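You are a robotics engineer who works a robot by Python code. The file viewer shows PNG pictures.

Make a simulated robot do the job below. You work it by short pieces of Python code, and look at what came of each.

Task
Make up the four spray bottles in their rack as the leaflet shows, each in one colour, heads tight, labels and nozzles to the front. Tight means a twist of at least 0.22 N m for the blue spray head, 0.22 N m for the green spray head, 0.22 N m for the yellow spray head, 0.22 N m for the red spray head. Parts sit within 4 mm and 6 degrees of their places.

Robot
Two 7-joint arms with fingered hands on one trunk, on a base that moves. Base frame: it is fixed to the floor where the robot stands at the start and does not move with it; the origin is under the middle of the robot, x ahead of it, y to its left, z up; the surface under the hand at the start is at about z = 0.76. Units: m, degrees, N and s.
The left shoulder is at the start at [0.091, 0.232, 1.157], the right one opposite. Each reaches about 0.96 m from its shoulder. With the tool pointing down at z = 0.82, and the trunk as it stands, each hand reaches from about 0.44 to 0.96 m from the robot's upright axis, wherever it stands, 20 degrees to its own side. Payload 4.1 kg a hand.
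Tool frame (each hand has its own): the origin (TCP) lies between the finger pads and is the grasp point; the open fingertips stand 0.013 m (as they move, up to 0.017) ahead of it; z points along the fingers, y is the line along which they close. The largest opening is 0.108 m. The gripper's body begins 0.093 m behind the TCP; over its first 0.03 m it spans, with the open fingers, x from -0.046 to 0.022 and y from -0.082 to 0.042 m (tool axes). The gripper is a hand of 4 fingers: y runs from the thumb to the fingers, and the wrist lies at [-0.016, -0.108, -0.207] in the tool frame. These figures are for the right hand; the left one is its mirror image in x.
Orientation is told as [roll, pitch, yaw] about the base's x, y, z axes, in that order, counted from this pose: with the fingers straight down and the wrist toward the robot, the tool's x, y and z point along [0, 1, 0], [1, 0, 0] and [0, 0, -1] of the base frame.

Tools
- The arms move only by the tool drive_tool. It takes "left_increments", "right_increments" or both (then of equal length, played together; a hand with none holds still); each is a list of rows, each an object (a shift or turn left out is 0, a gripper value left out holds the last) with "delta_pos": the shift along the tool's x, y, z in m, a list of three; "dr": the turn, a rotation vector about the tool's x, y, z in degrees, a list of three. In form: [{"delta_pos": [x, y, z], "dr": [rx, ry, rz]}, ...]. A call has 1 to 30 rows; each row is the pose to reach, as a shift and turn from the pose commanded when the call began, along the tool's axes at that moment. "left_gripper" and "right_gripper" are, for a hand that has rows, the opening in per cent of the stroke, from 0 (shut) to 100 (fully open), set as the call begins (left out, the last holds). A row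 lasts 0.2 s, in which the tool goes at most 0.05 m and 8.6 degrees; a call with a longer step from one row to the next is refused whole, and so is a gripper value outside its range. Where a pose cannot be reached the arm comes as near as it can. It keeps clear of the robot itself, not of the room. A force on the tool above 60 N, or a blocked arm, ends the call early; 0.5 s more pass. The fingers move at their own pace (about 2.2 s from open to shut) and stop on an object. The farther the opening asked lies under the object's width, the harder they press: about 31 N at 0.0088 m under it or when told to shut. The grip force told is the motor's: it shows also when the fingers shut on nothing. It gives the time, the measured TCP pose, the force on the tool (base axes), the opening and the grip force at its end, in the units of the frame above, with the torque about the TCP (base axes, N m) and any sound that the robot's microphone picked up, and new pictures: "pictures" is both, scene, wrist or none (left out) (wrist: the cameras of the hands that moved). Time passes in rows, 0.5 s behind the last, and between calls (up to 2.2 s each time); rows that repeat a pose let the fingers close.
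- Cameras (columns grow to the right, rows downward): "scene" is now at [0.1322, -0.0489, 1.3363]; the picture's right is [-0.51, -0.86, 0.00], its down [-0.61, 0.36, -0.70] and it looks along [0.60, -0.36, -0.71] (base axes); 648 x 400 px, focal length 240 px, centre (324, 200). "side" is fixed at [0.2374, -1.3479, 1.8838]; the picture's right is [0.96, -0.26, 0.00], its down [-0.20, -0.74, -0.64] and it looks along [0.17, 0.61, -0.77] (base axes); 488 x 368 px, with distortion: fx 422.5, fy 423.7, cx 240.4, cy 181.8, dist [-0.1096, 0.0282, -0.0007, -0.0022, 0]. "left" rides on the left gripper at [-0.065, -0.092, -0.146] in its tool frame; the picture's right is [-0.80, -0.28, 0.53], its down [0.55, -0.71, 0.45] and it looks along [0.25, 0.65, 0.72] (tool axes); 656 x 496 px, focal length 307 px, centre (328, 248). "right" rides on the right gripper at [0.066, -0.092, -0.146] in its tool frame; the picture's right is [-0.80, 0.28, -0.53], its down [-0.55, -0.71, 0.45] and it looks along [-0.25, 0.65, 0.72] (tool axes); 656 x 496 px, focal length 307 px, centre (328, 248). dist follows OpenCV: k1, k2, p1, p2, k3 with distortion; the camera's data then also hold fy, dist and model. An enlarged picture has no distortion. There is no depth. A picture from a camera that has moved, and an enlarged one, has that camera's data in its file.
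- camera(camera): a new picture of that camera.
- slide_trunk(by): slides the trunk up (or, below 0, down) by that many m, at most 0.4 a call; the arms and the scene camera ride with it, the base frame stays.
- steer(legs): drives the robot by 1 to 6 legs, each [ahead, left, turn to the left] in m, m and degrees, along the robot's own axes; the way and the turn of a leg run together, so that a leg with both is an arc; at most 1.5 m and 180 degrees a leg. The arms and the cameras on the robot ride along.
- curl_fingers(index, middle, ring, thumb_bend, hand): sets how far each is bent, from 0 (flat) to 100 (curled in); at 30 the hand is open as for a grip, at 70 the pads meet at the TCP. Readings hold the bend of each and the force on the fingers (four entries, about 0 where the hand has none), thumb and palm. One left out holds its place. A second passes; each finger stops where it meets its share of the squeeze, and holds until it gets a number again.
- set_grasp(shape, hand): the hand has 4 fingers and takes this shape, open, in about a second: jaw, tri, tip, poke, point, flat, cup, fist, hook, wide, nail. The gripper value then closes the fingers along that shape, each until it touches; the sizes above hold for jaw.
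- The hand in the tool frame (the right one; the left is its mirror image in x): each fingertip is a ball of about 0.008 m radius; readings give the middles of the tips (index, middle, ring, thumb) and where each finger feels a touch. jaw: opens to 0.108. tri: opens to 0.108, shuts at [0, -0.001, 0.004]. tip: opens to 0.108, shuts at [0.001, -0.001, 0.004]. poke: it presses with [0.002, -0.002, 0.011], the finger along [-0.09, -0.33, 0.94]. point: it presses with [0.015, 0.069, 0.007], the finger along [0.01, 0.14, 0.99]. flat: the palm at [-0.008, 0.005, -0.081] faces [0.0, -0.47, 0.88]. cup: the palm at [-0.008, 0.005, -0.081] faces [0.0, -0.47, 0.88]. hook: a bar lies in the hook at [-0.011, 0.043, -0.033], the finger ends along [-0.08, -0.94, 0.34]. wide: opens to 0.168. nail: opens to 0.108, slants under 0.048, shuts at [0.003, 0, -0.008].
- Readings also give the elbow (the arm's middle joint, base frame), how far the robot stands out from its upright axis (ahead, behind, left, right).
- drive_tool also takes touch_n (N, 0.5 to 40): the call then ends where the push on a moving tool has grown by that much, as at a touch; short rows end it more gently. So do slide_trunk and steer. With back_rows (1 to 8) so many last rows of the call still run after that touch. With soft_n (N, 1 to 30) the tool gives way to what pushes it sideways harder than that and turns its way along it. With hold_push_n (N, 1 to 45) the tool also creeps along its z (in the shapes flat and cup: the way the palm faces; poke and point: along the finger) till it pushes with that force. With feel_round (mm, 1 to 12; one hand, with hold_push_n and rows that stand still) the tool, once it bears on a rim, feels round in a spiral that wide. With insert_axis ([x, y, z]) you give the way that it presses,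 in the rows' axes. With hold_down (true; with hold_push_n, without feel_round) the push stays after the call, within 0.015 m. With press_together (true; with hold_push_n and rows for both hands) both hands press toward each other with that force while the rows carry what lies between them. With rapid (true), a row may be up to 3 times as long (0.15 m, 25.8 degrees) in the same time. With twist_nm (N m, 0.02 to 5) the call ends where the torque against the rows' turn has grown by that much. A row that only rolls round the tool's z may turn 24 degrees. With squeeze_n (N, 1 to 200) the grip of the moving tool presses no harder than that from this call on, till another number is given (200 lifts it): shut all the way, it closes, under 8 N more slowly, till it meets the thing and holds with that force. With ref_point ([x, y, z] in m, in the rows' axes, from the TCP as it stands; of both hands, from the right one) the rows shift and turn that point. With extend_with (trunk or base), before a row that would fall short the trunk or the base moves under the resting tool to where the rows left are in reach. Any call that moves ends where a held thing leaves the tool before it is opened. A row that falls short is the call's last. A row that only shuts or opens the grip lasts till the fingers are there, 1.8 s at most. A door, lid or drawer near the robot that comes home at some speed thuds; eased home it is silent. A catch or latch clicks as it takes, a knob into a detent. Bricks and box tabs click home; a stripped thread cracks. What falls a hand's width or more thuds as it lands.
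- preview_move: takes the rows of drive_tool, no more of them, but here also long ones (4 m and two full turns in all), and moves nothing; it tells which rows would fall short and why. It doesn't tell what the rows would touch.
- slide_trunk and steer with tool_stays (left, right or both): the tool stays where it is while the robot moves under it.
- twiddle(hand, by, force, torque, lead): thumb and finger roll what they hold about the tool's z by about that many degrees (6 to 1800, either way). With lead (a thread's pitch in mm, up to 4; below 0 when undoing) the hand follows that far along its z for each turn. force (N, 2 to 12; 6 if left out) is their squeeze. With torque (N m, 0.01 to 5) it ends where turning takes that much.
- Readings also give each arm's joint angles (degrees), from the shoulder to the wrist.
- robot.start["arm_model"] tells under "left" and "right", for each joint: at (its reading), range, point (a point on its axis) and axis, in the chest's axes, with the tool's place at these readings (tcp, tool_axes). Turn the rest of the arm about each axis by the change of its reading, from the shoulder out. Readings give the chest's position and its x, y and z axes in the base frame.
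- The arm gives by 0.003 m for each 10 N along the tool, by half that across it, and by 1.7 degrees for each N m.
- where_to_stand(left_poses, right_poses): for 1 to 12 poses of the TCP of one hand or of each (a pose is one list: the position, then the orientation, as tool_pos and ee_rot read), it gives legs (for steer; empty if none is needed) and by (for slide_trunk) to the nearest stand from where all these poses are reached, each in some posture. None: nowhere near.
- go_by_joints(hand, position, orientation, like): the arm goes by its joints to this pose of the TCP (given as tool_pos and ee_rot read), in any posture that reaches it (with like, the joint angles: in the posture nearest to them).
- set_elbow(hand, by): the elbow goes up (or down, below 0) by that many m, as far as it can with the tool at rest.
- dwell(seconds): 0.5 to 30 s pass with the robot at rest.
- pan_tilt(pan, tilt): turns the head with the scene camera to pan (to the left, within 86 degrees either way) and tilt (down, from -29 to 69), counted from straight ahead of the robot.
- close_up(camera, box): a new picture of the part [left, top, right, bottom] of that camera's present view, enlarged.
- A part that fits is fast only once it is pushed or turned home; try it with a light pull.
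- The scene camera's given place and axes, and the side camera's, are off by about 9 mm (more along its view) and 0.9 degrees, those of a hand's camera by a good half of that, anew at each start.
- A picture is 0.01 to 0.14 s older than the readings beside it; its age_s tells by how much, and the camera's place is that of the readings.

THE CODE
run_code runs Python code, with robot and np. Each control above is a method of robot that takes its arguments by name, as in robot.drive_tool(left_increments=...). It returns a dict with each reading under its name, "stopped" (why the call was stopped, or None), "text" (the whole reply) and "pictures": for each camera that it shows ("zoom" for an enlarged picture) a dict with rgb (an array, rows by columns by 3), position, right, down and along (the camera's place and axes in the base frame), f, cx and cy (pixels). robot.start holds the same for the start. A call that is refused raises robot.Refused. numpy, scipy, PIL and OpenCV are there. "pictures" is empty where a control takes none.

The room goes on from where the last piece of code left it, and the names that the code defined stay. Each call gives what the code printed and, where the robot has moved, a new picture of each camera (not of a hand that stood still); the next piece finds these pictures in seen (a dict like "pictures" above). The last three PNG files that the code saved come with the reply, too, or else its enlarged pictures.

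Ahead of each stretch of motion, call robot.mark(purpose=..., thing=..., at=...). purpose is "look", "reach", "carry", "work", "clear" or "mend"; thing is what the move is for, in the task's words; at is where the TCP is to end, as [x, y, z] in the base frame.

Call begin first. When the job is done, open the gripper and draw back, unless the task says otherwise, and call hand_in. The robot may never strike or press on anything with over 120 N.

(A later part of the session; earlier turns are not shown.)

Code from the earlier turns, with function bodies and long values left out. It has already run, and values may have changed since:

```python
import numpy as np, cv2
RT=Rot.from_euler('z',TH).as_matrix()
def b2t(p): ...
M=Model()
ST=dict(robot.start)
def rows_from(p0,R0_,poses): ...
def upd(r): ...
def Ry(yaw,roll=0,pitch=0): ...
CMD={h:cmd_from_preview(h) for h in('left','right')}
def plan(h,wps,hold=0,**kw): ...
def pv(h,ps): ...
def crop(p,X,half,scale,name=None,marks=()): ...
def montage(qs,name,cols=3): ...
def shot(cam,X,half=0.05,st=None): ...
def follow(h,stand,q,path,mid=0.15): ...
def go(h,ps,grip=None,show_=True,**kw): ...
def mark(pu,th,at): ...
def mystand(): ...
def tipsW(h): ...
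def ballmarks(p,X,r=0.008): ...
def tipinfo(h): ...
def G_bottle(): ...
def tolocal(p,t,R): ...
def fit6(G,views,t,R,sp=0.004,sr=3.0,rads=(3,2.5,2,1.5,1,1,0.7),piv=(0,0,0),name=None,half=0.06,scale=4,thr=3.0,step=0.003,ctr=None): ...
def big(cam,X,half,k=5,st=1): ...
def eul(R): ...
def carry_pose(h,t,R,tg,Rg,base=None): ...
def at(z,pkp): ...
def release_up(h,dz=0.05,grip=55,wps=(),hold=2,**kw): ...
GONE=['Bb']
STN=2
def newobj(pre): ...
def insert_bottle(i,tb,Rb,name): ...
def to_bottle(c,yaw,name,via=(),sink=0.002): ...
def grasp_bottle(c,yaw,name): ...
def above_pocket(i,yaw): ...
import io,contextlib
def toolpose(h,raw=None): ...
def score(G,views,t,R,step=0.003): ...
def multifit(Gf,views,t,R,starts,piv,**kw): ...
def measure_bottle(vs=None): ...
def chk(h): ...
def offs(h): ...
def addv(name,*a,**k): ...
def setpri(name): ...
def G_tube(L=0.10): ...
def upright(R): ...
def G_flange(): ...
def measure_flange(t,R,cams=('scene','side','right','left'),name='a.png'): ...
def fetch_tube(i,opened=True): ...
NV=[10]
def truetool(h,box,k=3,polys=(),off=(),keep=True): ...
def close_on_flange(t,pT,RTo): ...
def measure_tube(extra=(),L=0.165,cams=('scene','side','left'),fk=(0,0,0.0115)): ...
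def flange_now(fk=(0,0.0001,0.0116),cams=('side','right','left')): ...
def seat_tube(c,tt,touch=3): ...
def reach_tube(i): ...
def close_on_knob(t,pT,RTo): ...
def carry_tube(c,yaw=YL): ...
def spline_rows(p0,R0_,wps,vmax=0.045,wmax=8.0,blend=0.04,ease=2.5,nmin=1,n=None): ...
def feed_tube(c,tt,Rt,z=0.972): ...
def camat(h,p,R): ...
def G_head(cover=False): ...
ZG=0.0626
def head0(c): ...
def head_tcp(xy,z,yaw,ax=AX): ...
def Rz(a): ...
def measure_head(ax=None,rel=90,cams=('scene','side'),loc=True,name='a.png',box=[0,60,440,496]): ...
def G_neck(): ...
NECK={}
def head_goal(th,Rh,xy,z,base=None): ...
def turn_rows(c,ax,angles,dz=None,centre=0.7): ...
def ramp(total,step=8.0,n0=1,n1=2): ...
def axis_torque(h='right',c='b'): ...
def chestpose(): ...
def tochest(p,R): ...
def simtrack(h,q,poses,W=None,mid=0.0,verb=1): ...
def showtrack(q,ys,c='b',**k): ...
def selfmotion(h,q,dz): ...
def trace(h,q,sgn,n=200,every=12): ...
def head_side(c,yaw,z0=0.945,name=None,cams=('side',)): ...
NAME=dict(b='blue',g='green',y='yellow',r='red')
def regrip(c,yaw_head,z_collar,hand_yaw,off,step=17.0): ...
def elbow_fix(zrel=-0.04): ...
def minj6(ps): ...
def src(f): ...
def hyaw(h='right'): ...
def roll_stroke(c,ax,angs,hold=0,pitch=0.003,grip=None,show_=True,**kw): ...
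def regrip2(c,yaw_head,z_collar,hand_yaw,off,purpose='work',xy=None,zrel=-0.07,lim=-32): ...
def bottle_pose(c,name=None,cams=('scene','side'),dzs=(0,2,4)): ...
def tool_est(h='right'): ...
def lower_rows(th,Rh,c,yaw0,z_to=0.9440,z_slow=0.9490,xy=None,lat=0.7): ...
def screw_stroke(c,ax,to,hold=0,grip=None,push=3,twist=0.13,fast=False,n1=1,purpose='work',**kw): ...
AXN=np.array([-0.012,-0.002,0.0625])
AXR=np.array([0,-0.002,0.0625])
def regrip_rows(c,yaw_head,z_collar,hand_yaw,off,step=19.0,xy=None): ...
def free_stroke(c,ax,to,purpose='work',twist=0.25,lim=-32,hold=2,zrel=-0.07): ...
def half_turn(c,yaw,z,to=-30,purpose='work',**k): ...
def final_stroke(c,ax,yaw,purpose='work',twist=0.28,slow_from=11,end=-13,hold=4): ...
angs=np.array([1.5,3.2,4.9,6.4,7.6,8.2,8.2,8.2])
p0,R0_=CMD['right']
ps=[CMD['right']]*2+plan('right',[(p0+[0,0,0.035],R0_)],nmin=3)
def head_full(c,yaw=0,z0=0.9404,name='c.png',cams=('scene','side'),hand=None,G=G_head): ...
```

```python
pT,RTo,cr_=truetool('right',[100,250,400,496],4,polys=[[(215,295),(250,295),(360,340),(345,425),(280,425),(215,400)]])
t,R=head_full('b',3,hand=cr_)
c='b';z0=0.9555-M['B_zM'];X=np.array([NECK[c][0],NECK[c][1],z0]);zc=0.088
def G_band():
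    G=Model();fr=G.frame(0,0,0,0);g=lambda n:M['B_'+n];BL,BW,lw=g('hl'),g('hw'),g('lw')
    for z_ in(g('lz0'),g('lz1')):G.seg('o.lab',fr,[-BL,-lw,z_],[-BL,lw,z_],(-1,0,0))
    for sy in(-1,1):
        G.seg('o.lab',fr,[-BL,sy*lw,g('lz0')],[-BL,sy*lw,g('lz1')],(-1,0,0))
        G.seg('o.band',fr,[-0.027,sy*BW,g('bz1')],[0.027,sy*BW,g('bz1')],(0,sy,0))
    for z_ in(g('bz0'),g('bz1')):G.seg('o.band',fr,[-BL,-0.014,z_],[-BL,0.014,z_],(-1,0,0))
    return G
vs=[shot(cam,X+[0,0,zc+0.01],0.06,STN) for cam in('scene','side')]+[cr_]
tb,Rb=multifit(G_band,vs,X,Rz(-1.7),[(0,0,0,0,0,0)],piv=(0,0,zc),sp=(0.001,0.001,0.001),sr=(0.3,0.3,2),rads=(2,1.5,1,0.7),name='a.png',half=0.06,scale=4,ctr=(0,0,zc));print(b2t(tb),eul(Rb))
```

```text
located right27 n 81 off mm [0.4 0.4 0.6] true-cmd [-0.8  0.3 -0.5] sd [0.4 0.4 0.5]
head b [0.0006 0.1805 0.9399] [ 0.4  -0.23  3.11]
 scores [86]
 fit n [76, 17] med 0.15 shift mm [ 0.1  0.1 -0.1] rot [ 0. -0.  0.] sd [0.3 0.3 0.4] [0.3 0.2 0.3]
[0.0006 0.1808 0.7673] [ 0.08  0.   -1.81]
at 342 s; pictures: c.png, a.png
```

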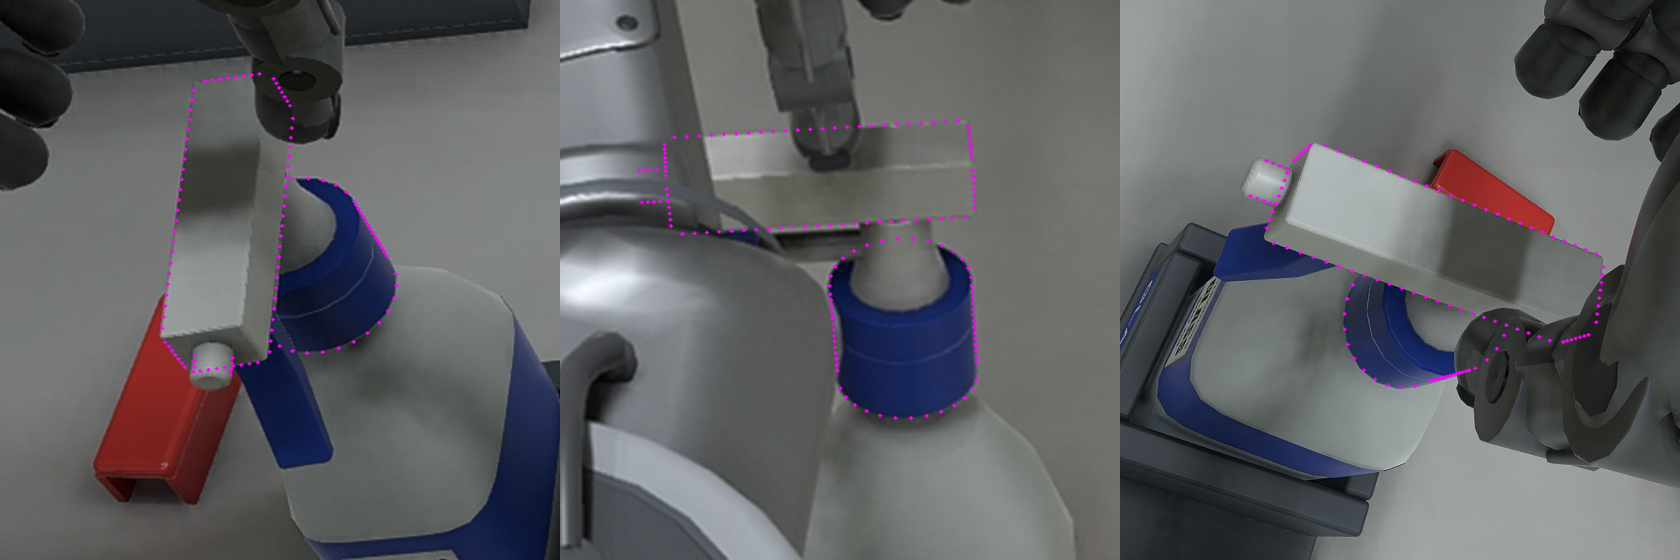

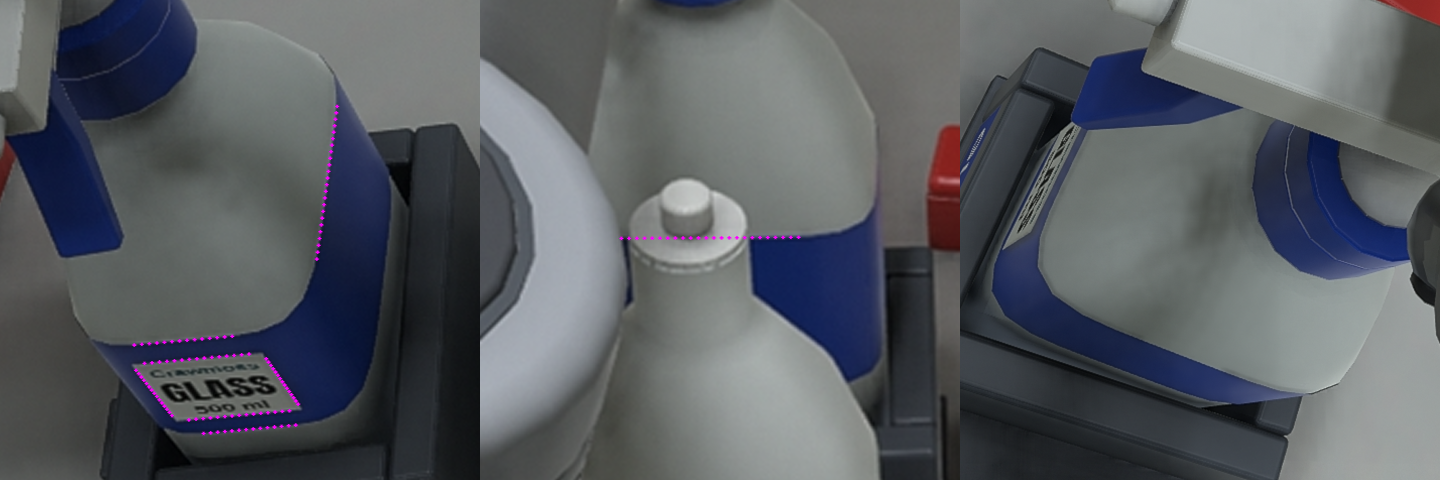

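```python
def sim_seq(c,ys,q=None,ax=AXR,verb=True):
    q=ST['right_joint angles'] if q is None else q
    o=simtrack('right',np.radians(q),[head_tcp(NECK[c],0.945,y,ax) for y in ys])
    if verb:
        for y,(qq,e,el) in zip(ys,o):print('  ',c,y,qq.round(0),'%.3f'%e,el.round(2))
    return o
for c in 'gyr':
    sim_seq(c,[108,80,50,20,-10,-40,-72,-96])
    ps=[head_tcp(NECK[c],0.97,y,AXR) for y in [108,80,50,20,-10,-40,-60,-72,-84,-96,-104]]
    print(robot.preview_move(right_increments=rows_from(*CMD['right'],ps))['text'][:500])
for c in 'gyr':print(c,b2t(head0(c)))
```

```text
g 108 [ 69.  29. -62. 107.  91. -65. -24.] 0.000 [ 0.45 -0.32 -0.08]
   g 80 [ 66.  31. -65. 117.  65. -63.  15.] 0.000 [ 0.44 -0.34 -0.1 ]
   g 50 [ 61.  27. -66. 122.  42. -78.  50.] 0.000 [ 0.43 -0.32 -0.14]
   g 20 [ 60.  20. -67. 122.  30. -99.  77.] 0.000 [ 0.43 -0.27 -0.16]
   g -10 [  70.   16.  -75.  118.   38. -114.  113.] 0.000 [ 0.45 -0.23 -0.11]
   g -40 [  87.   14.  -84.  111.   65. -114.  152.] 0.000 [ 0.47 -0.18 -0.01]
   g -72 [  94.    8.  -85.   93.   88. -114.  171.] 0.025 [ 0.46 -0.14  0.02]
   g -96 [ 131.   -7. -125.   82.  144.  -76.  171.] 0.000 [0.35 0.01 0.18]
right hand would fall short: row 9, 10, 11 (row 9: the arm would meet the robot's body; short by 0.0 m and 5.0 degrees; another posture of the arm reaches the last pose; with extend_with the robot looks for a place from which the rows are in reach)
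right fingertips at the last pose, as now bent (base frame): [[0.417, -0.253, 1.028], [0.4, -0.246, 1.028], [0.384, -0.238, 1.031], [0.434, -0.193, 1.029]]
   y 108 [ 64.  45. -58. 116.  98. -67. -32.] 0.000 [ 0.41 -0.42 -0.08]
   y 80 [ 59.  48. -60. 126.  73. -61.   5.] 0.000 [ 0.39 -0.45 -0.09]
   y 50 [ 54.  44. -60. 132.  47. -73.  43.] 0.000 [ 0.38 -0.44 -0.13]
   y 20 [ 53.  37. -62. 134.  31. -96.  72.] 0.000 [ 0.39 -0.39 -0.16]
   y -10 [  62.   32.  -71.  132.   34. -113.  107.] 0.000 [ 0.42 -0.35 -0.13]
   y -40 [  82.   31.  -85.  127.   61. -114.  150.] 0.000 [ 0.46 -0.3  -0.01]
   y -72 [  88.   27.  -85.  113.   83. -114.  170.] 0.031 [ 0.47 -0.27  0.02]
   y -96 [ 134.    3. -133.  103.  139.  -61.  171.] 0.000 [ 0.36 -0.04  0.23]
right hand would fall short: row 10, 11 (row 10: the arm would meet the robot's body; short by 0.001 m and 7.0 degrees; another posture of the arm reaches the last pose; with extend_with the robot looks for a place from which the rows are in reach)
right fingertips at the last pose, as now bent (base frame): [[0.392, -0.37, 1.028], [0.375, -0.363, 1.028], [0.359, -0.355, 1.031], [0.409, -0.31, 1.029]]
   r 108 [ 57.  59. -52. 118. 107. -70. -45.] 0.000 [ 0.35 -0.51 -0.06]
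   r 80 [ 53.  65. -54. 128.  87. -57. -11.] 0.000 [ 0.32 -0.53 -0.06]
   r 50 [ 46.  63. -54. 137.  56. -62.  32.] 0.000 [ 0.3  -0.54 -0.09]
   r 20 [ 44.  56. -55. 141.  36. -84.  64.] 0.000 [ 0.31 -0.51 -0.13]
   r -10 [  46.   46.  -57.  140.   29. -110.   91.] 0.000 [ 0.35 -0.46 -0.16]
   r -40 [  71.   49.  -81.  138.   51. -114.  140.] 0.000 [ 0.41 -0.43 -0.03]
   r -72 [  82.   45.  -86.  129.   77. -114.  171.] 0.010 [ 0.44 -0.39  0.02]
   r -96 [  83.   43.  -83.  112.   90. -114.  171.] 0.076 [ 0.44 -0.38  0.03]
right hand would fall short: row 9, 10, 11 (row 9: joint 6, 7 at its end (1 is at the shoulder); short by 0.002 m and 13.0 degrees; another posture of the arm reaches the last pose; with extend_with the robot looks for a place from which the rows are in reach)
right fingertips at the last pose, as now bent (base frame): [[0.366, -0.489, 1.028], [0.349, -0.481, 1.028], [0.333, -0.473, 1.031], [0.383, -0.429, 1.029]]
g [ 0.1401 -0.4104  0.765 ]
y [-0.0099 -0.3103  0.765 ]
r [ 0.1401 -0.3103  0.765 ]
at 342 s; pictures: scene, side
```

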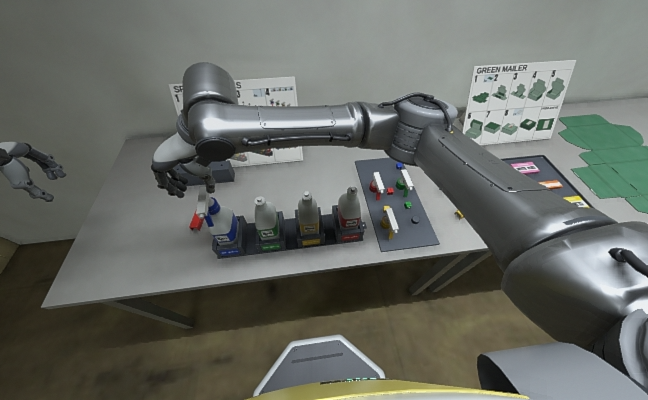

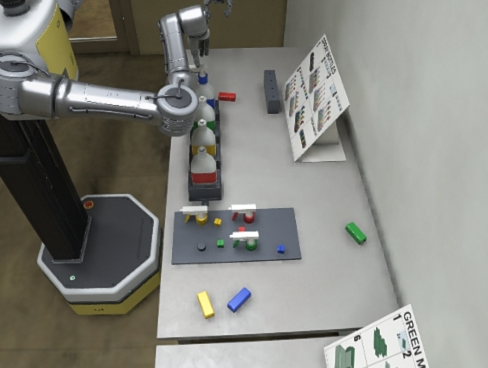

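```python
def head_reach(c):
    tg=head0(c)+RT@[-0.012,0.002,ZG];p0,R0_=CMD['right']
    wps=[(p0*[1,1,0]+[0,0,max(1.06,p0[2])],R0_),(tg*[1,1,0]+RT@[0,0.03,1.05],Ry(90)),(tg+[0,0,0.06],Ry(90)),(tg,Ry(90))]
    return plan('right',wps,blend=[0.03,0.12,0.03,0]),tg
ps,tg=head_reach('g');print(len(ps));pv('right',ps)
o=simtrack('right',np.radians(ST['right_joint angles']),ps)
for x,p_ in list(zip(o,ps))[::3]+[(o[-1],ps[-1])]:print(b2t(p_[0]),x[0].round(),'%.3f'%x[1],x[2].round(2))
print(robot.preview_move(right_increments=rows_from(*CMD['right'],ps))['text'])
```

```text
21
21 rows: every row is in reach
[-0.0121  0.1824  1.0489] [ 76.  16. -65. 105.  68. -65.  16.] 0.000 [ 0.46 -0.22 -0.07]
[0.0155 0.0721 1.058 ] [ 71.  31. -61. 113.  76. -65.   7.] 0.000 [ 0.45 -0.32 -0.07]
[ 0.0482 -0.0588  1.0557] [ 66.  46. -55. 115.  89. -65. -10.] 0.000 [ 0.41 -0.43 -0.06]
[ 0.081  -0.1898  1.0534] [ 60.  58. -48. 109. 102. -69. -31.] 0.000 [ 0.36 -0.5  -0.04]
[ 0.1133 -0.3202  1.0444] [ 57.  64. -44.  95. 112. -77. -52.] 0.000 [ 0.33 -0.53 -0.04]
[ 0.1281 -0.3974  0.9471] [ 51.  61. -45.  80. 111. -78. -70.] 0.000 [ 0.32 -0.52 -0.08]
[ 0.1281 -0.4084  0.8401] [ 46.  54. -47.  68. 107. -74. -80.] 0.000 [ 0.33 -0.5  -0.13]
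[ 0.1281 -0.4084  0.8276] [ 46.  53. -47.  67. 107. -73. -82.] 0.000 [ 0.33 -0.49 -0.13]
every row is in reach
right fingertips at the last pose, as now bent (base frame): [[0.446, -0.675, 0.824], [0.464, -0.678, 0.824], [0.482, -0.682, 0.827], [0.444, -0.737, 0.825]]
at 342 s; pictures: scene, side
```

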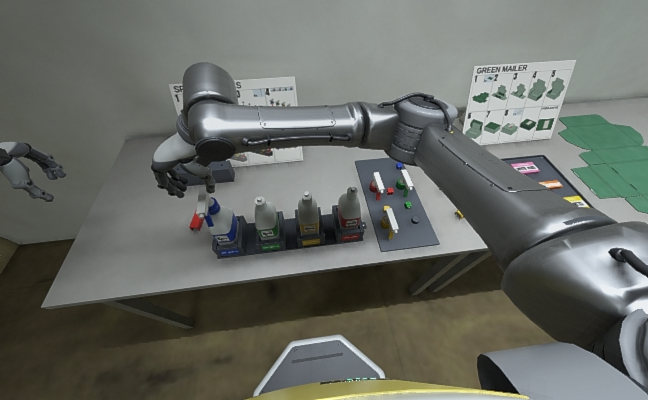

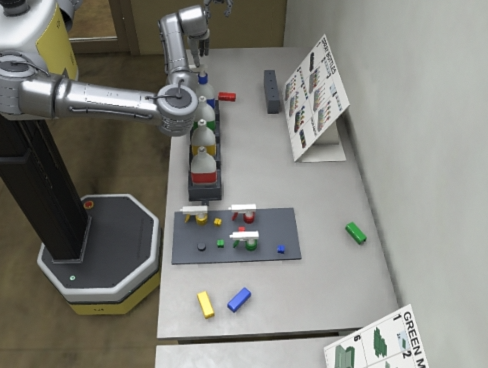

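```python
mark('reach','green spray head',tg)
r=go('right',ps,grip=40);chk('right')
qs=[crop(shot(cam,head0('g')+[0,0,0.05],0.07,STN),head0('g')+[0,0,0.05],0.07,4) for cam in('scene','side')]
montage(qs,'a.png',cols=2)
```

```text
t=346.6 stopped=None
 right T=[ 0.1275 -0.4073  0.827 ] rpy'=[ 0.   0.  90.1] F=[0.5, -0.1, 0.1] Tq=[-0.02, 0.0, -0.02] w=0.0439 g=0.1 q=[ 46.  53. -47.  68. 107. -73. -80.]
 right joints allow a turn about the tool's z of: [180.0, -110.0]
 err mm [-0.6  1.1 -0.6] deg [0.   0.   0.09]
 cam-cmd [-0.1  0.3  0.1] [-0.15  0.03  0.19] read-cmd [-0.6  1.1 -0.6] [0.   0.   0.09]
at 347 s; pictures: scene, right, side, a.png
```

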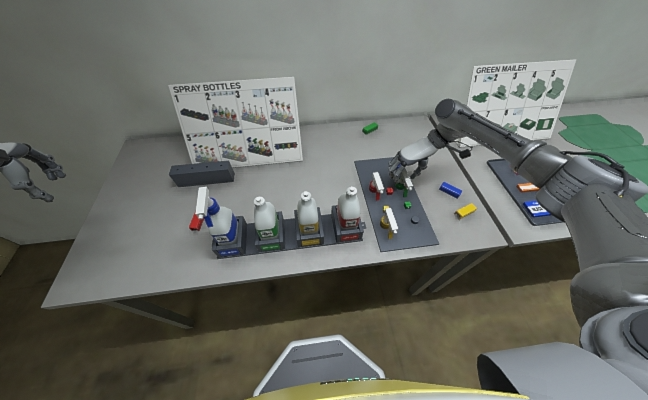

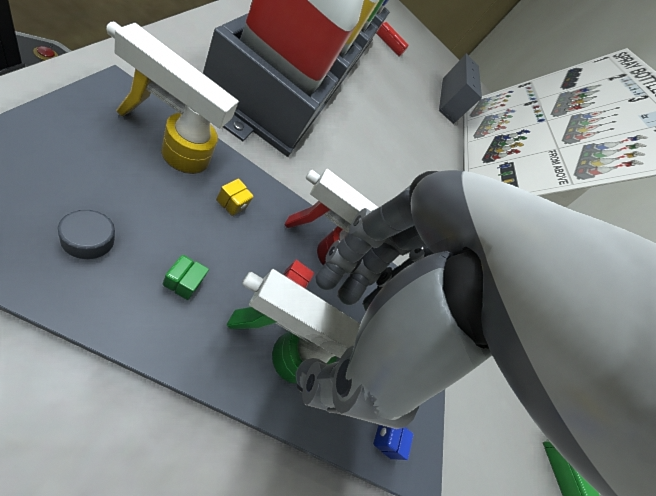

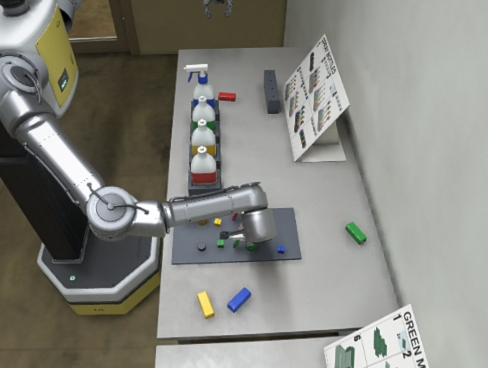

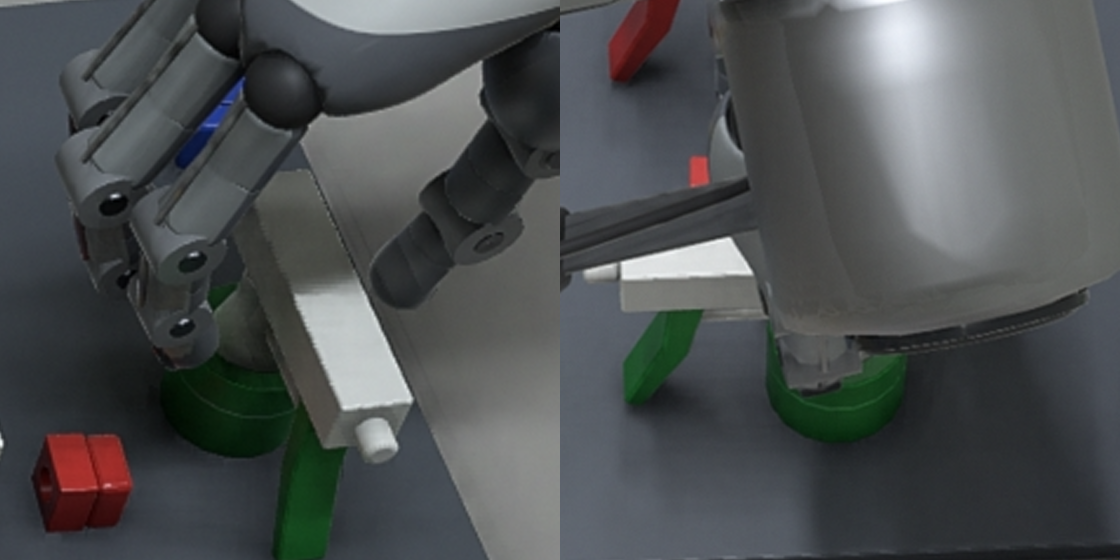

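```python
pT,RTo,capview1=truetool('right',[0,0,460,496],4,polys=[[(235,265),(275,255),(370,320),(340,400),(265,385),(225,330)]]);print('right%d'%NV[0])
PSI0=18.5
def head_carry(c):
    mark('reach',NAME[c]+' spray head',CMD['right'][0])
    r=go('right',[CMD['right']]*5,grip=0,squeeze_n=25);tipinfo('right')
    assert r['right_width']>0.006 and r['right_gripper_force']>15
    GONE.append('D'+c)
    p0,R0_=CMD['right'];tg=head_tcp(NECK[c],0.974,90+PSI0,AXN)
    wps=[(p0+[0,0,0.05],R0_),(p0*[1,1,0]+RT@[-0.02,0.02,1.065],R0_),(tg[0]*[1,1,0]+[0,0,1.07],tg[1]),tg]
    ps=plan('right',wps,blend=[0.02,0.06,0.03,0],ease=3);assert pv('right',ps);minj6(ps)
    print([tuple(b2t(p_[0]+p_[1]@AXN).round(3)) for p_ in ps[4::2]])
    mark('carry',NAME[c]+' spray head',tg[0]);r=go('right',ps);tipinfo('right');chk('right');return r
r=head_carry('g')
AX=AXN.copy();th,Rh,pT,RTo=measure_head();tb,Rb=bottle_pose('g','b.png')
```

```text
located right28 n 321 off mm [0.9 0.4 0.3] true-cmd [0.7 0.5 0.2] sd [0.2 0.2 0.2]
right28
t=349.9 stopped=None
 right T=[ 0.129  -0.4073  0.827 ] rpy'=[-0.1  0.1 90.1] F=[0.2, 0.6, 0.3] Tq=[-0.02, 0.0, 0.03] w=0.0113 g=25.2 q=[ 46.  53. -47.  68. 106. -73. -80.]
 left_mean force: [0.08, 0.09, 0.05]
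 right_mean force: [-0.06, 0.12, 0.18]
 right_touch: [[0.0093, 0.007, 0.0043], [-0.009, 0.0052, 0.0036], [-0.0271, 0.0014, 0.0007], [-0.0014, -0.0126, 0.0018]]
 right joints allow a turn about the tool's z of: [180.0, -110.0]
 err mm [ 0.8  1.1 -0.6] deg [-0.1  -0.1   0.09]
 tips [[0.0081, 0.0116, 0.0035], [-0.0107, 0.0098, 0.0046], [-0.0286, 0.0088, -0.0002], [-0.0004, -0.0173, 0.0034]] ff [13.3, 7.0, 3.1, 0.0, 23.6, 0.0] bend [67.0, 69.0, 70.0, 62.0]
19 rows: every row is in reach
 sim: j6 max -68 err 0.0
[(np.float64(0.127), np.float64(-0.397), np.float64(0.94)), (np.float64(0.108), np.float64(-0.345), np.float64(1.002)), (np.float64(0.085), np.float64(-0.258), np.float64(1.004)), (np.float64(0.062), np.float64(-0.17), np.float64(1.005)), (np.float64(0.038), np.float64(-0.082), np.float64(1.006)), (np.float64(0.015), np.float64(0.005), np.float64(1.007)), (np.float64(0.0), np.float64(0.06), np.float64(0.988)), (np.float64(0.0), np.float64(0.06), np.float64(0.974))]
t=354.9 stopped=None
 right T=[-0.012   0.059   1.0358] rpy'=[ -0.2  -0.1 108.5] F=[0.3, -0.4, 1.1] Tq=[0.03, 0.01, 0.0] w=0.0107 g=24.8 q=[ 70.  30. -59. 110.  91. -68. -21.]
 right_touch: [[0.0082, 0.0075, 0.0043], [-0.0086, 0.0061, 0.0043], [-0.0272, 0.0025, -0.0001], [-0.0015, -0.0126, 0.0029]]
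 right joints allow a turn about the tool's z of: [170.0, -160.0]
 err mm [-0.1  0.6 -0.7] deg [ 0.16 -0.16 -0.01]
 tips [[0.0081, 0.0116, 0.0035], [-0.0099, 0.0101, 0.0047], [-0.0286, 0.0088, -0.0002], [-0.0004, -0.0173, 0.0034]] ff [12.6, 7.7, 3.4, 0.0, 23.7, 0.1] bend [67.0, 68.0, 70.0, 62.0]
 cam-cmd [ 1.6  1.2 -0.4] [ 0.09 -0.2   0.14] read-cmd [-0.1  0.6 -0.7] [ 0.16 -0.16 -0.01]
 located right29 n 144 off mm [-0.2  0.8  0.8] true-cmd [ 2.2  1.4 -1.4] sd [0.4 0.4 0.4]
 scores [97, 96, 95, 93, 83]
 fit n [60, 67, 85] med 1.29 shift mm [-0.1 -0.4  0.3] rot [ 0.3  0.2 -0.2] sd [0.1 0.2 0.2] [0.2 0.2 0.3]
collar [0.0013 0.0598 0.9727] [-0.62  0.33 16.37] in tool [-0.0102 -0.0035  0.0625]
bottle g band centre [-0.0002  0.0597  0.8557] dz -0.1 [ 0.02 -0.01  0.47]
at 355 s; pictures: scene, right, side, a.png, b.png
```

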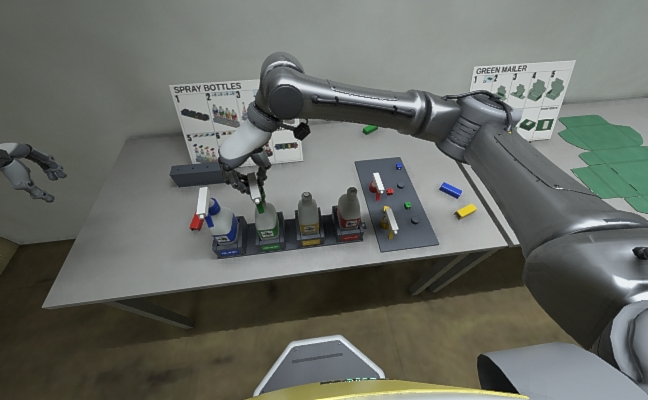

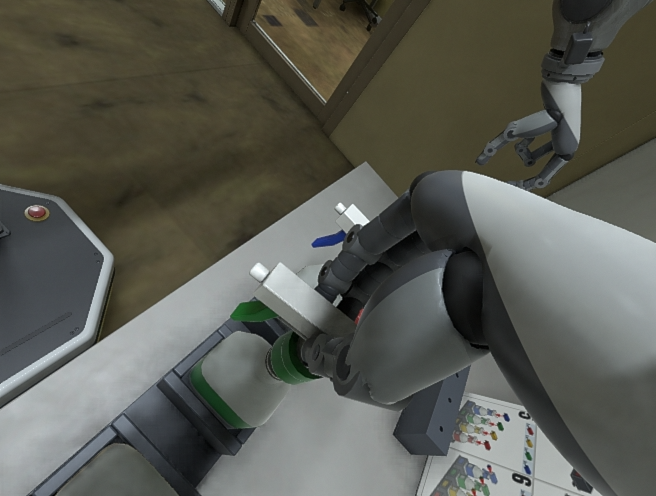

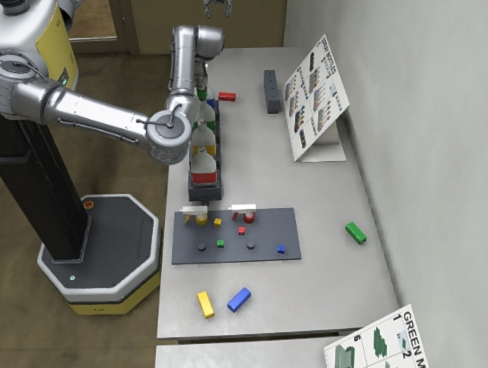

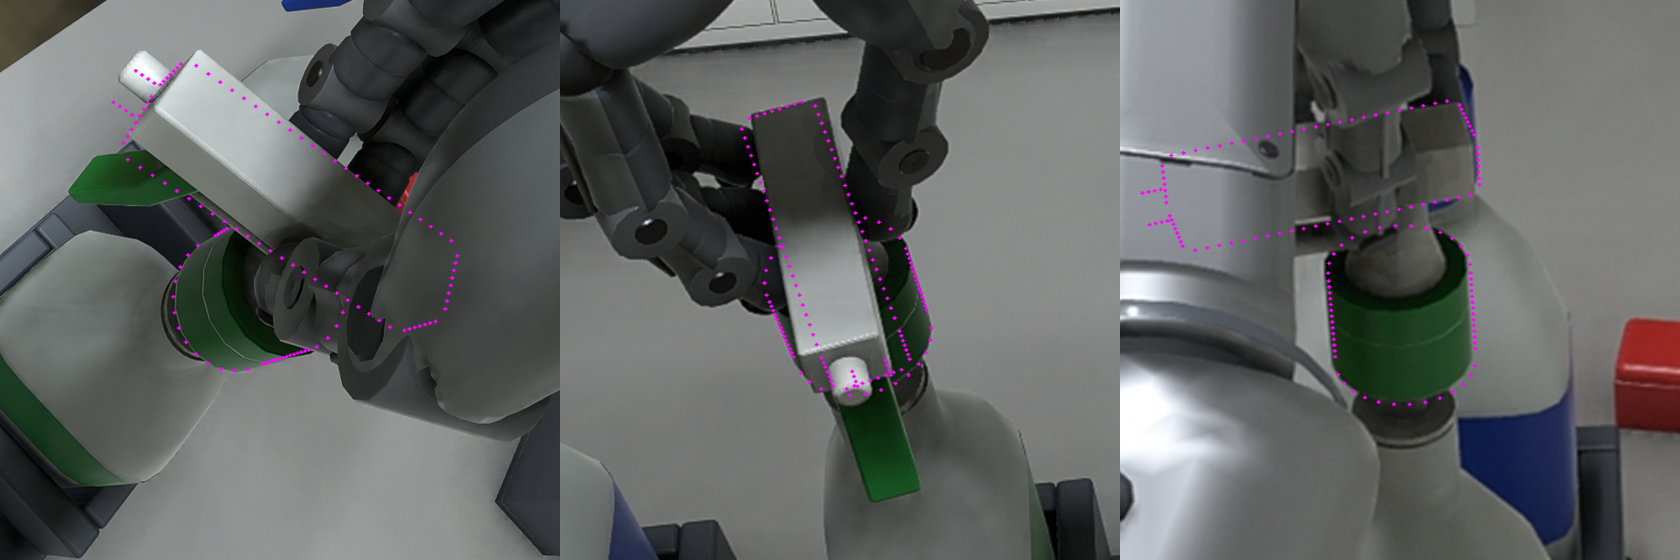

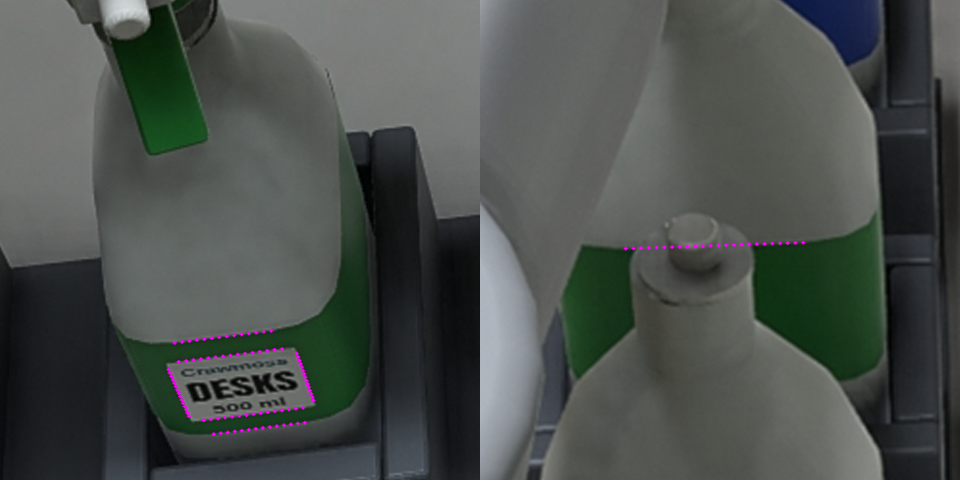

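```python
def measure_head2(rel=90,ax=AXN,name='a.png',cams=('scene','side'),loc=True):
    if loc:pT,RTo,cr_=truetool('right',[0,60,440,496],3,polys=[[(235,255),(275,250),(370,320),(340,400),(265,385),(225,330)]])
    else:pT,RTo=toolpose('right');cr_=shot('right',pT,0.06,STN)
    t=pT+RTo@ax;R=RTo@Ry(rel).T@RT
    vs=[dict(cr_)]+[big(cam,t+[0,0,0.03],0.06,6,STN) for cam in cams]
    st=[(0,dy,0,a,b,da) for da in(0,-3,-6,-9) for dy,a,b in((0,0,0),(-1.5,0,0),(0,2,0),(0,-2,0),(0,0,2),(0,0,-2))]
    t,R=multifit(G_head,vs,t,R,st,piv=(-0.012,0,0.06),sp=0.002,sr=(3,3,3),rads=(3,2,1.5,1,1),name=name,half=0.07,scale=4,ctr=(-0.01,0,0.03))
    print('collar',b2t(t),eul(R),'in tool',RTo.T@(t-pT));return t,R,pT,RTo
th,Rh,pT,RTo=measure_head2()
```

```text
located right30 n 143 off mm [-0.2  0.8  0.8] true-cmd [ 2.2  1.4 -1.4] sd [0.4 0.4 0.4]
 scores [154, 154, 154, 153, 153, 153, 153, 153, 153, 153, 153, 153, 152, 152, 152, 152, 152, 152, 128, 107, 105, 102, 99, 97]
 fit n [82, 103, 75] med 0.67 shift mm [ 0. -0. -0.] rot [-0.  0. -0.] sd [0.1 0.1 0.2] [0.2 0.2 0.2]
collar [0.0014 0.0599 0.9728] [ 0.11  0.2  11.17] in tool [-0.0104 -0.0034  0.0623]
at 355 s; pictures: a.png
```

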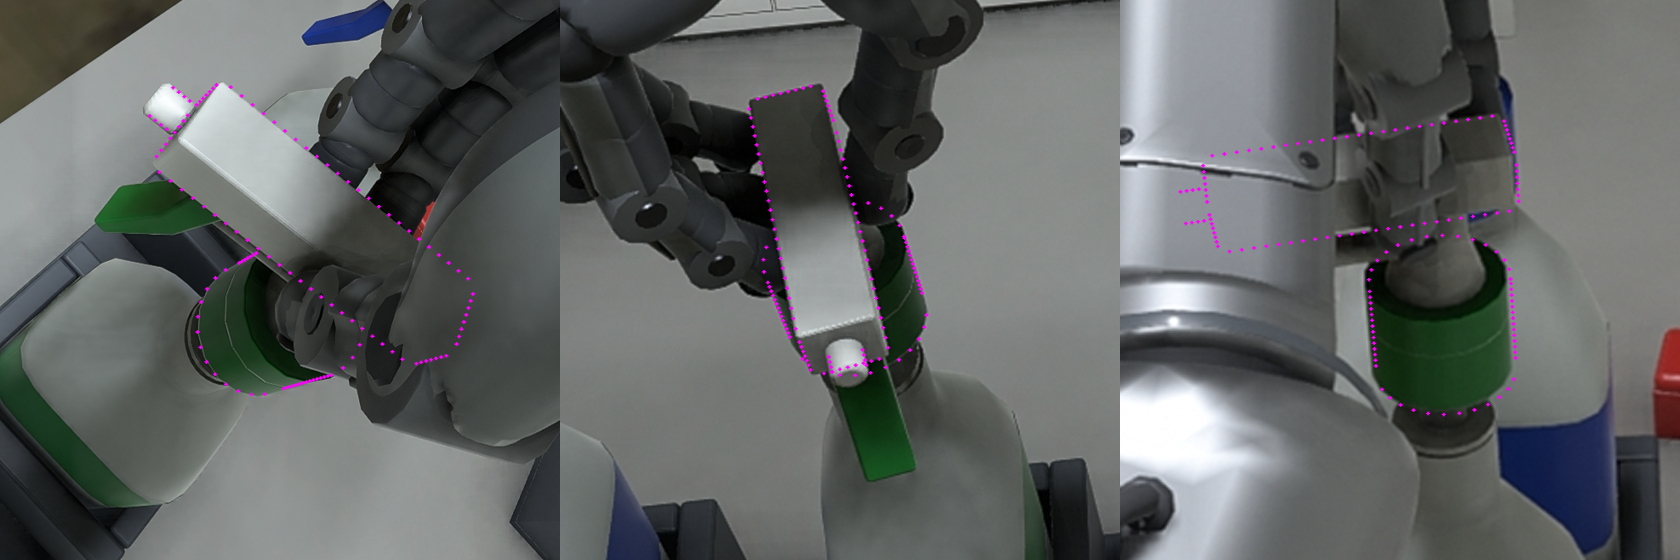

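```python
vs=[big(cam,th+[0,0,0.03],0.06,6,STN) for cam in('scene','side')]
t2,R2=multifit(G_head,vs,th,Rh,[(dx,dy,0,0,0,da) for dx in(0,-1.2) for dy in(0,-1,1) for da in(-1,1)],piv=(-0.012,0,0.06),sp=0.002,sr=(2,2,3),rads=(2,1.5,1,1),name='a.png',half=0.07,scale=5,ctr=(-0.01,0,0.03));print(b2t(t2),eul(R2))
pe,Re=tool_est();print(Re.T@(t2-pe))
```

```text
scores [125, 124, 124, 124, 123, 123, 123, 123, 123, 123, 123, 122]
 fit n [102, 77] med 0.55 shift mm [0. 0. 0.] rot [0. 0. 0.] sd [0.2 0.1 0.2] [0.2 0.3 0.2]
[0.0004 0.0598 0.9737] [ 0.17  0.48 11.2 ]
[-0.011  -0.0031  0.0624]
at 355 s; pictures: a.png
```

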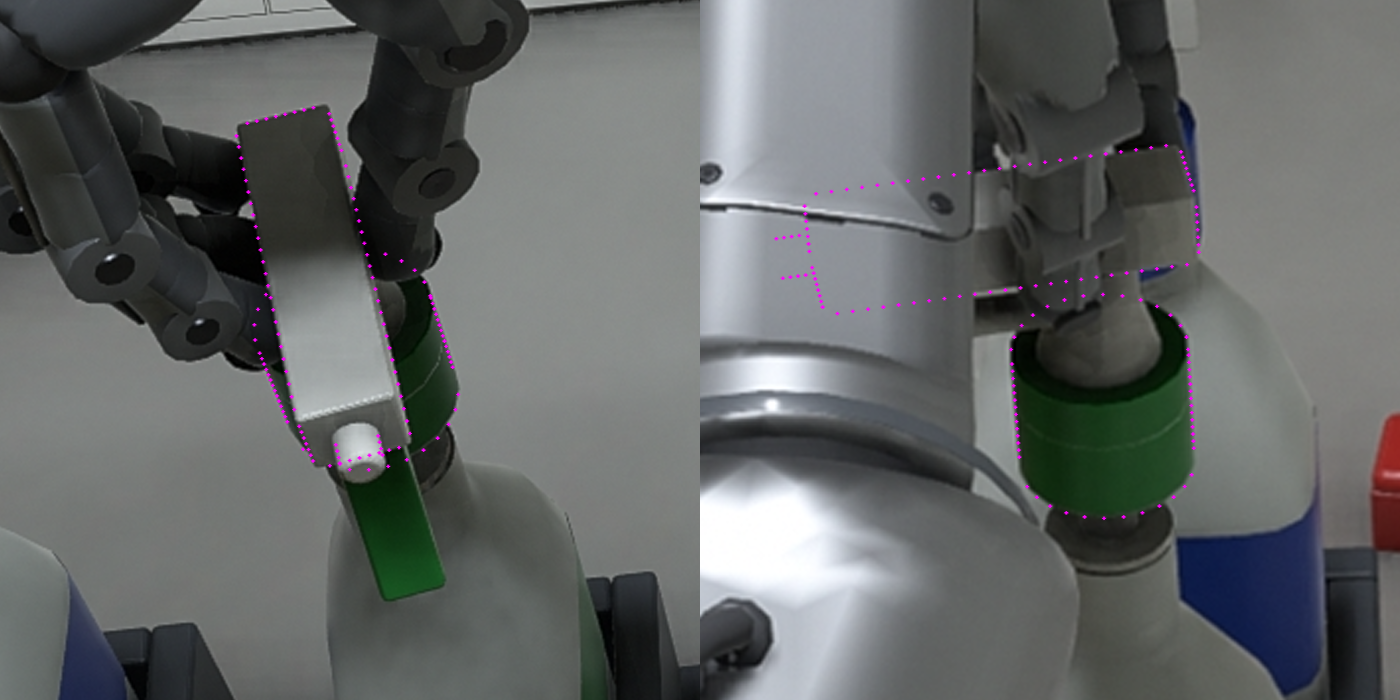

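```python
th,Rh=t2,R2;AX=Re.T@(t2-pe)
ps=lower_rows(th,upright(Rh),'g',19.0,lat=0.5);print(len(ps))
mark('carry','green spray head',ps[-1][0])
r=go('right',ps,touch_n=4);chk('right')
th,Rh=head_side('g',19,0.947,'c.png',cams=('side','scene'));tb,Rb=bottle_pose('g','a.png')
```

```text
15
t=356.6 stopped=stopped in row 6 (right hand): the force on the tool changed by as much as was asked; the commanded pose now lies on the row's line, as far along as the tool got
 right T=[-0.0118  0.0568  1.0192] rpy'=[  0.    0.  116.1] F=[0.0, -0.9, 1.5] Tq=[0.01, 0.0, 0.0] w=0.0107 g=24.9 q=[ 70.  28. -59. 107.  96. -70. -31.]
 right_touch: [[0.0106, 0.0076, 0.0042], [-0.0096, 0.0053, 0.0037], [-0.0263, 0.0027, 0.0014], [0.0002, -0.0116, 0.0016]]
 right joints allow a turn about the tool's z of: [170.0, -160.0]
 stopped in row 6 (right hand): the force on the tool changed by as much as was asked; the commanded pose now lies on the row's line, as far along as the tool got
 err mm [-0.  -0.2 12.2] deg [ 0.    0.   -0.21]
 cam-cmd [ 1.9 -0.3  0.8] [-0.05 -0.08 -0.18] read-cmd [ 0.3 -0.2  0.4] [ 0.01 -0.01 -0.21]
head g [0.0002 0.0579 0.9499] [ 0.36 -0.15 19.48]
bottle g band centre [-0.0001  0.06    0.8554] dz -0.3 [-0.03  0.03  0.51]
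at 357 s; pictures: scene, right, side, c.png, a.png
```

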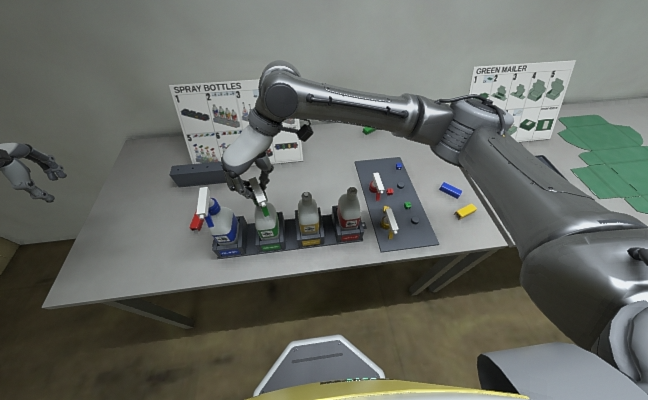

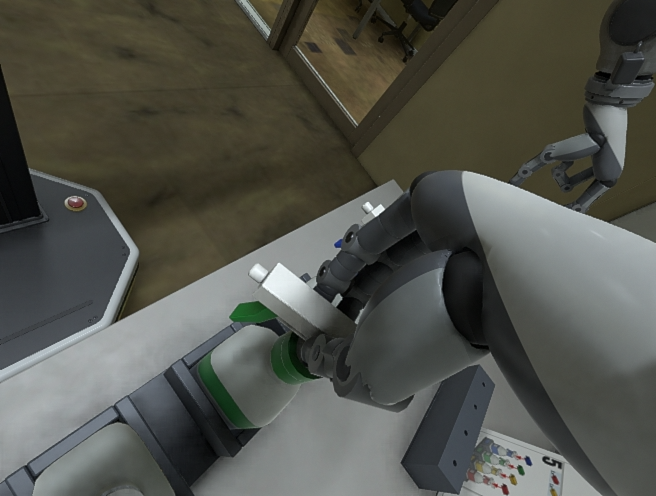

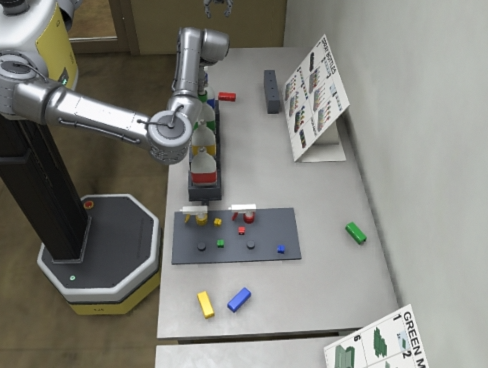

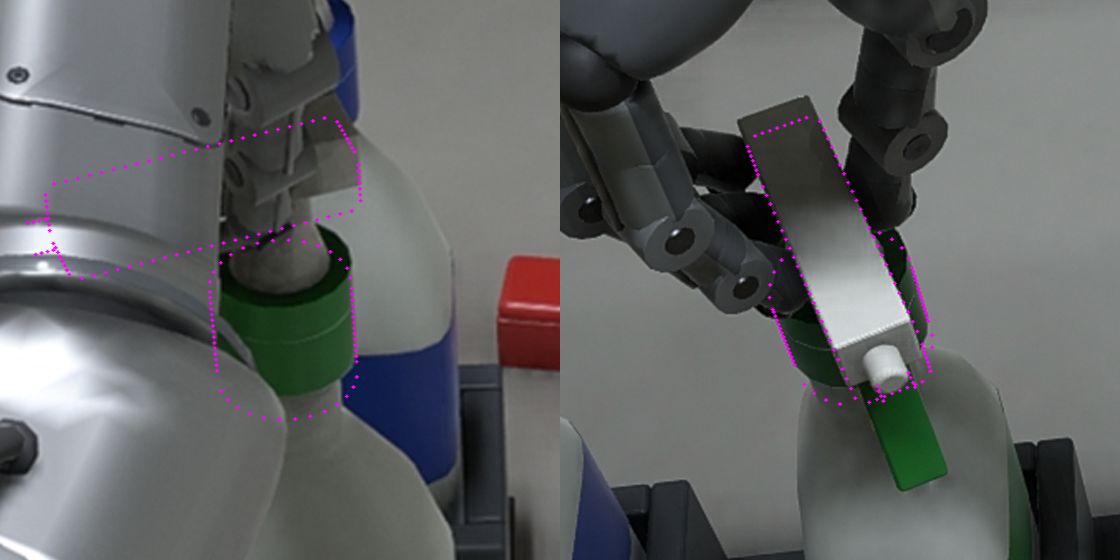

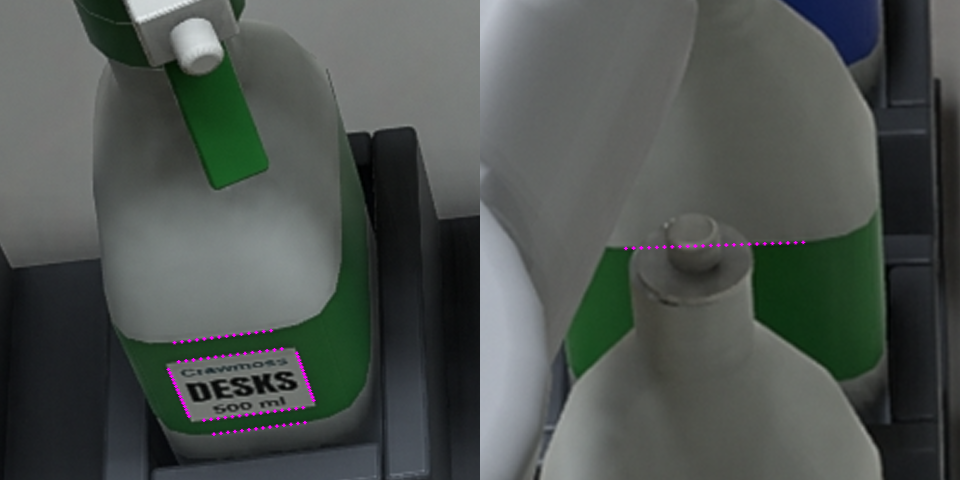

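```python
def head_fixed(th,Rh,name='a.png',cams=('scene','side'),d=1.2,da=(-2,0,2)):
    vs=[big(cam,th+[0,0,0.03],0.06,6,STN) for cam in cams]
    t2,R2=multifit(G_head,vs,th,Rh,[(dx,dy,0,0,0,a) for dx in(0,-d,d) for dy in(0,-d,d) for a in da],piv=(-0.012,0,0.06),sp=0.002,sr=(2,2,3),rads=(2,1.5,1,1),name=name,half=0.07,scale=5,ctr=(-0.01,0,0.03));print('collar',b2t(t2),eul(R2));return t2,R2
pe,Re=tool_est()
th,Rh=head_fixed(pe+Re@AX,Rz(19))
X=NECK['g']
qs=[crop(shot(cam,X,0.03,STN),X,0.03,9,marks=[[X+0.0135*np.array([np.cos(a),np.sin(a),0])-[0,0,0.006] for a in np.linspace(0,6.28,24)]]) for cam in('scene','side','right')];montage(qs,'b.png',cols=3)
```

```text
scores [132, 132, 132, 132, 131, 131, 131, 131, 131, 131, 131, 131, 131, 131, 130, 130, 130, 130, 130, 130, 130, 130, 129, 129, 128, 91, 88]
 fit n [105, 82] med 0.52 shift mm [0.  0.  0.1] rot [-0.   0.1 -0. ] sd [0.2 0.1 0.2] [0.2 0.2 0.2]
collar [0.0002 0.0577 0.9571] [-0.05  0.37 19.16]
at 357 s; pictures: a.png, b.png
```

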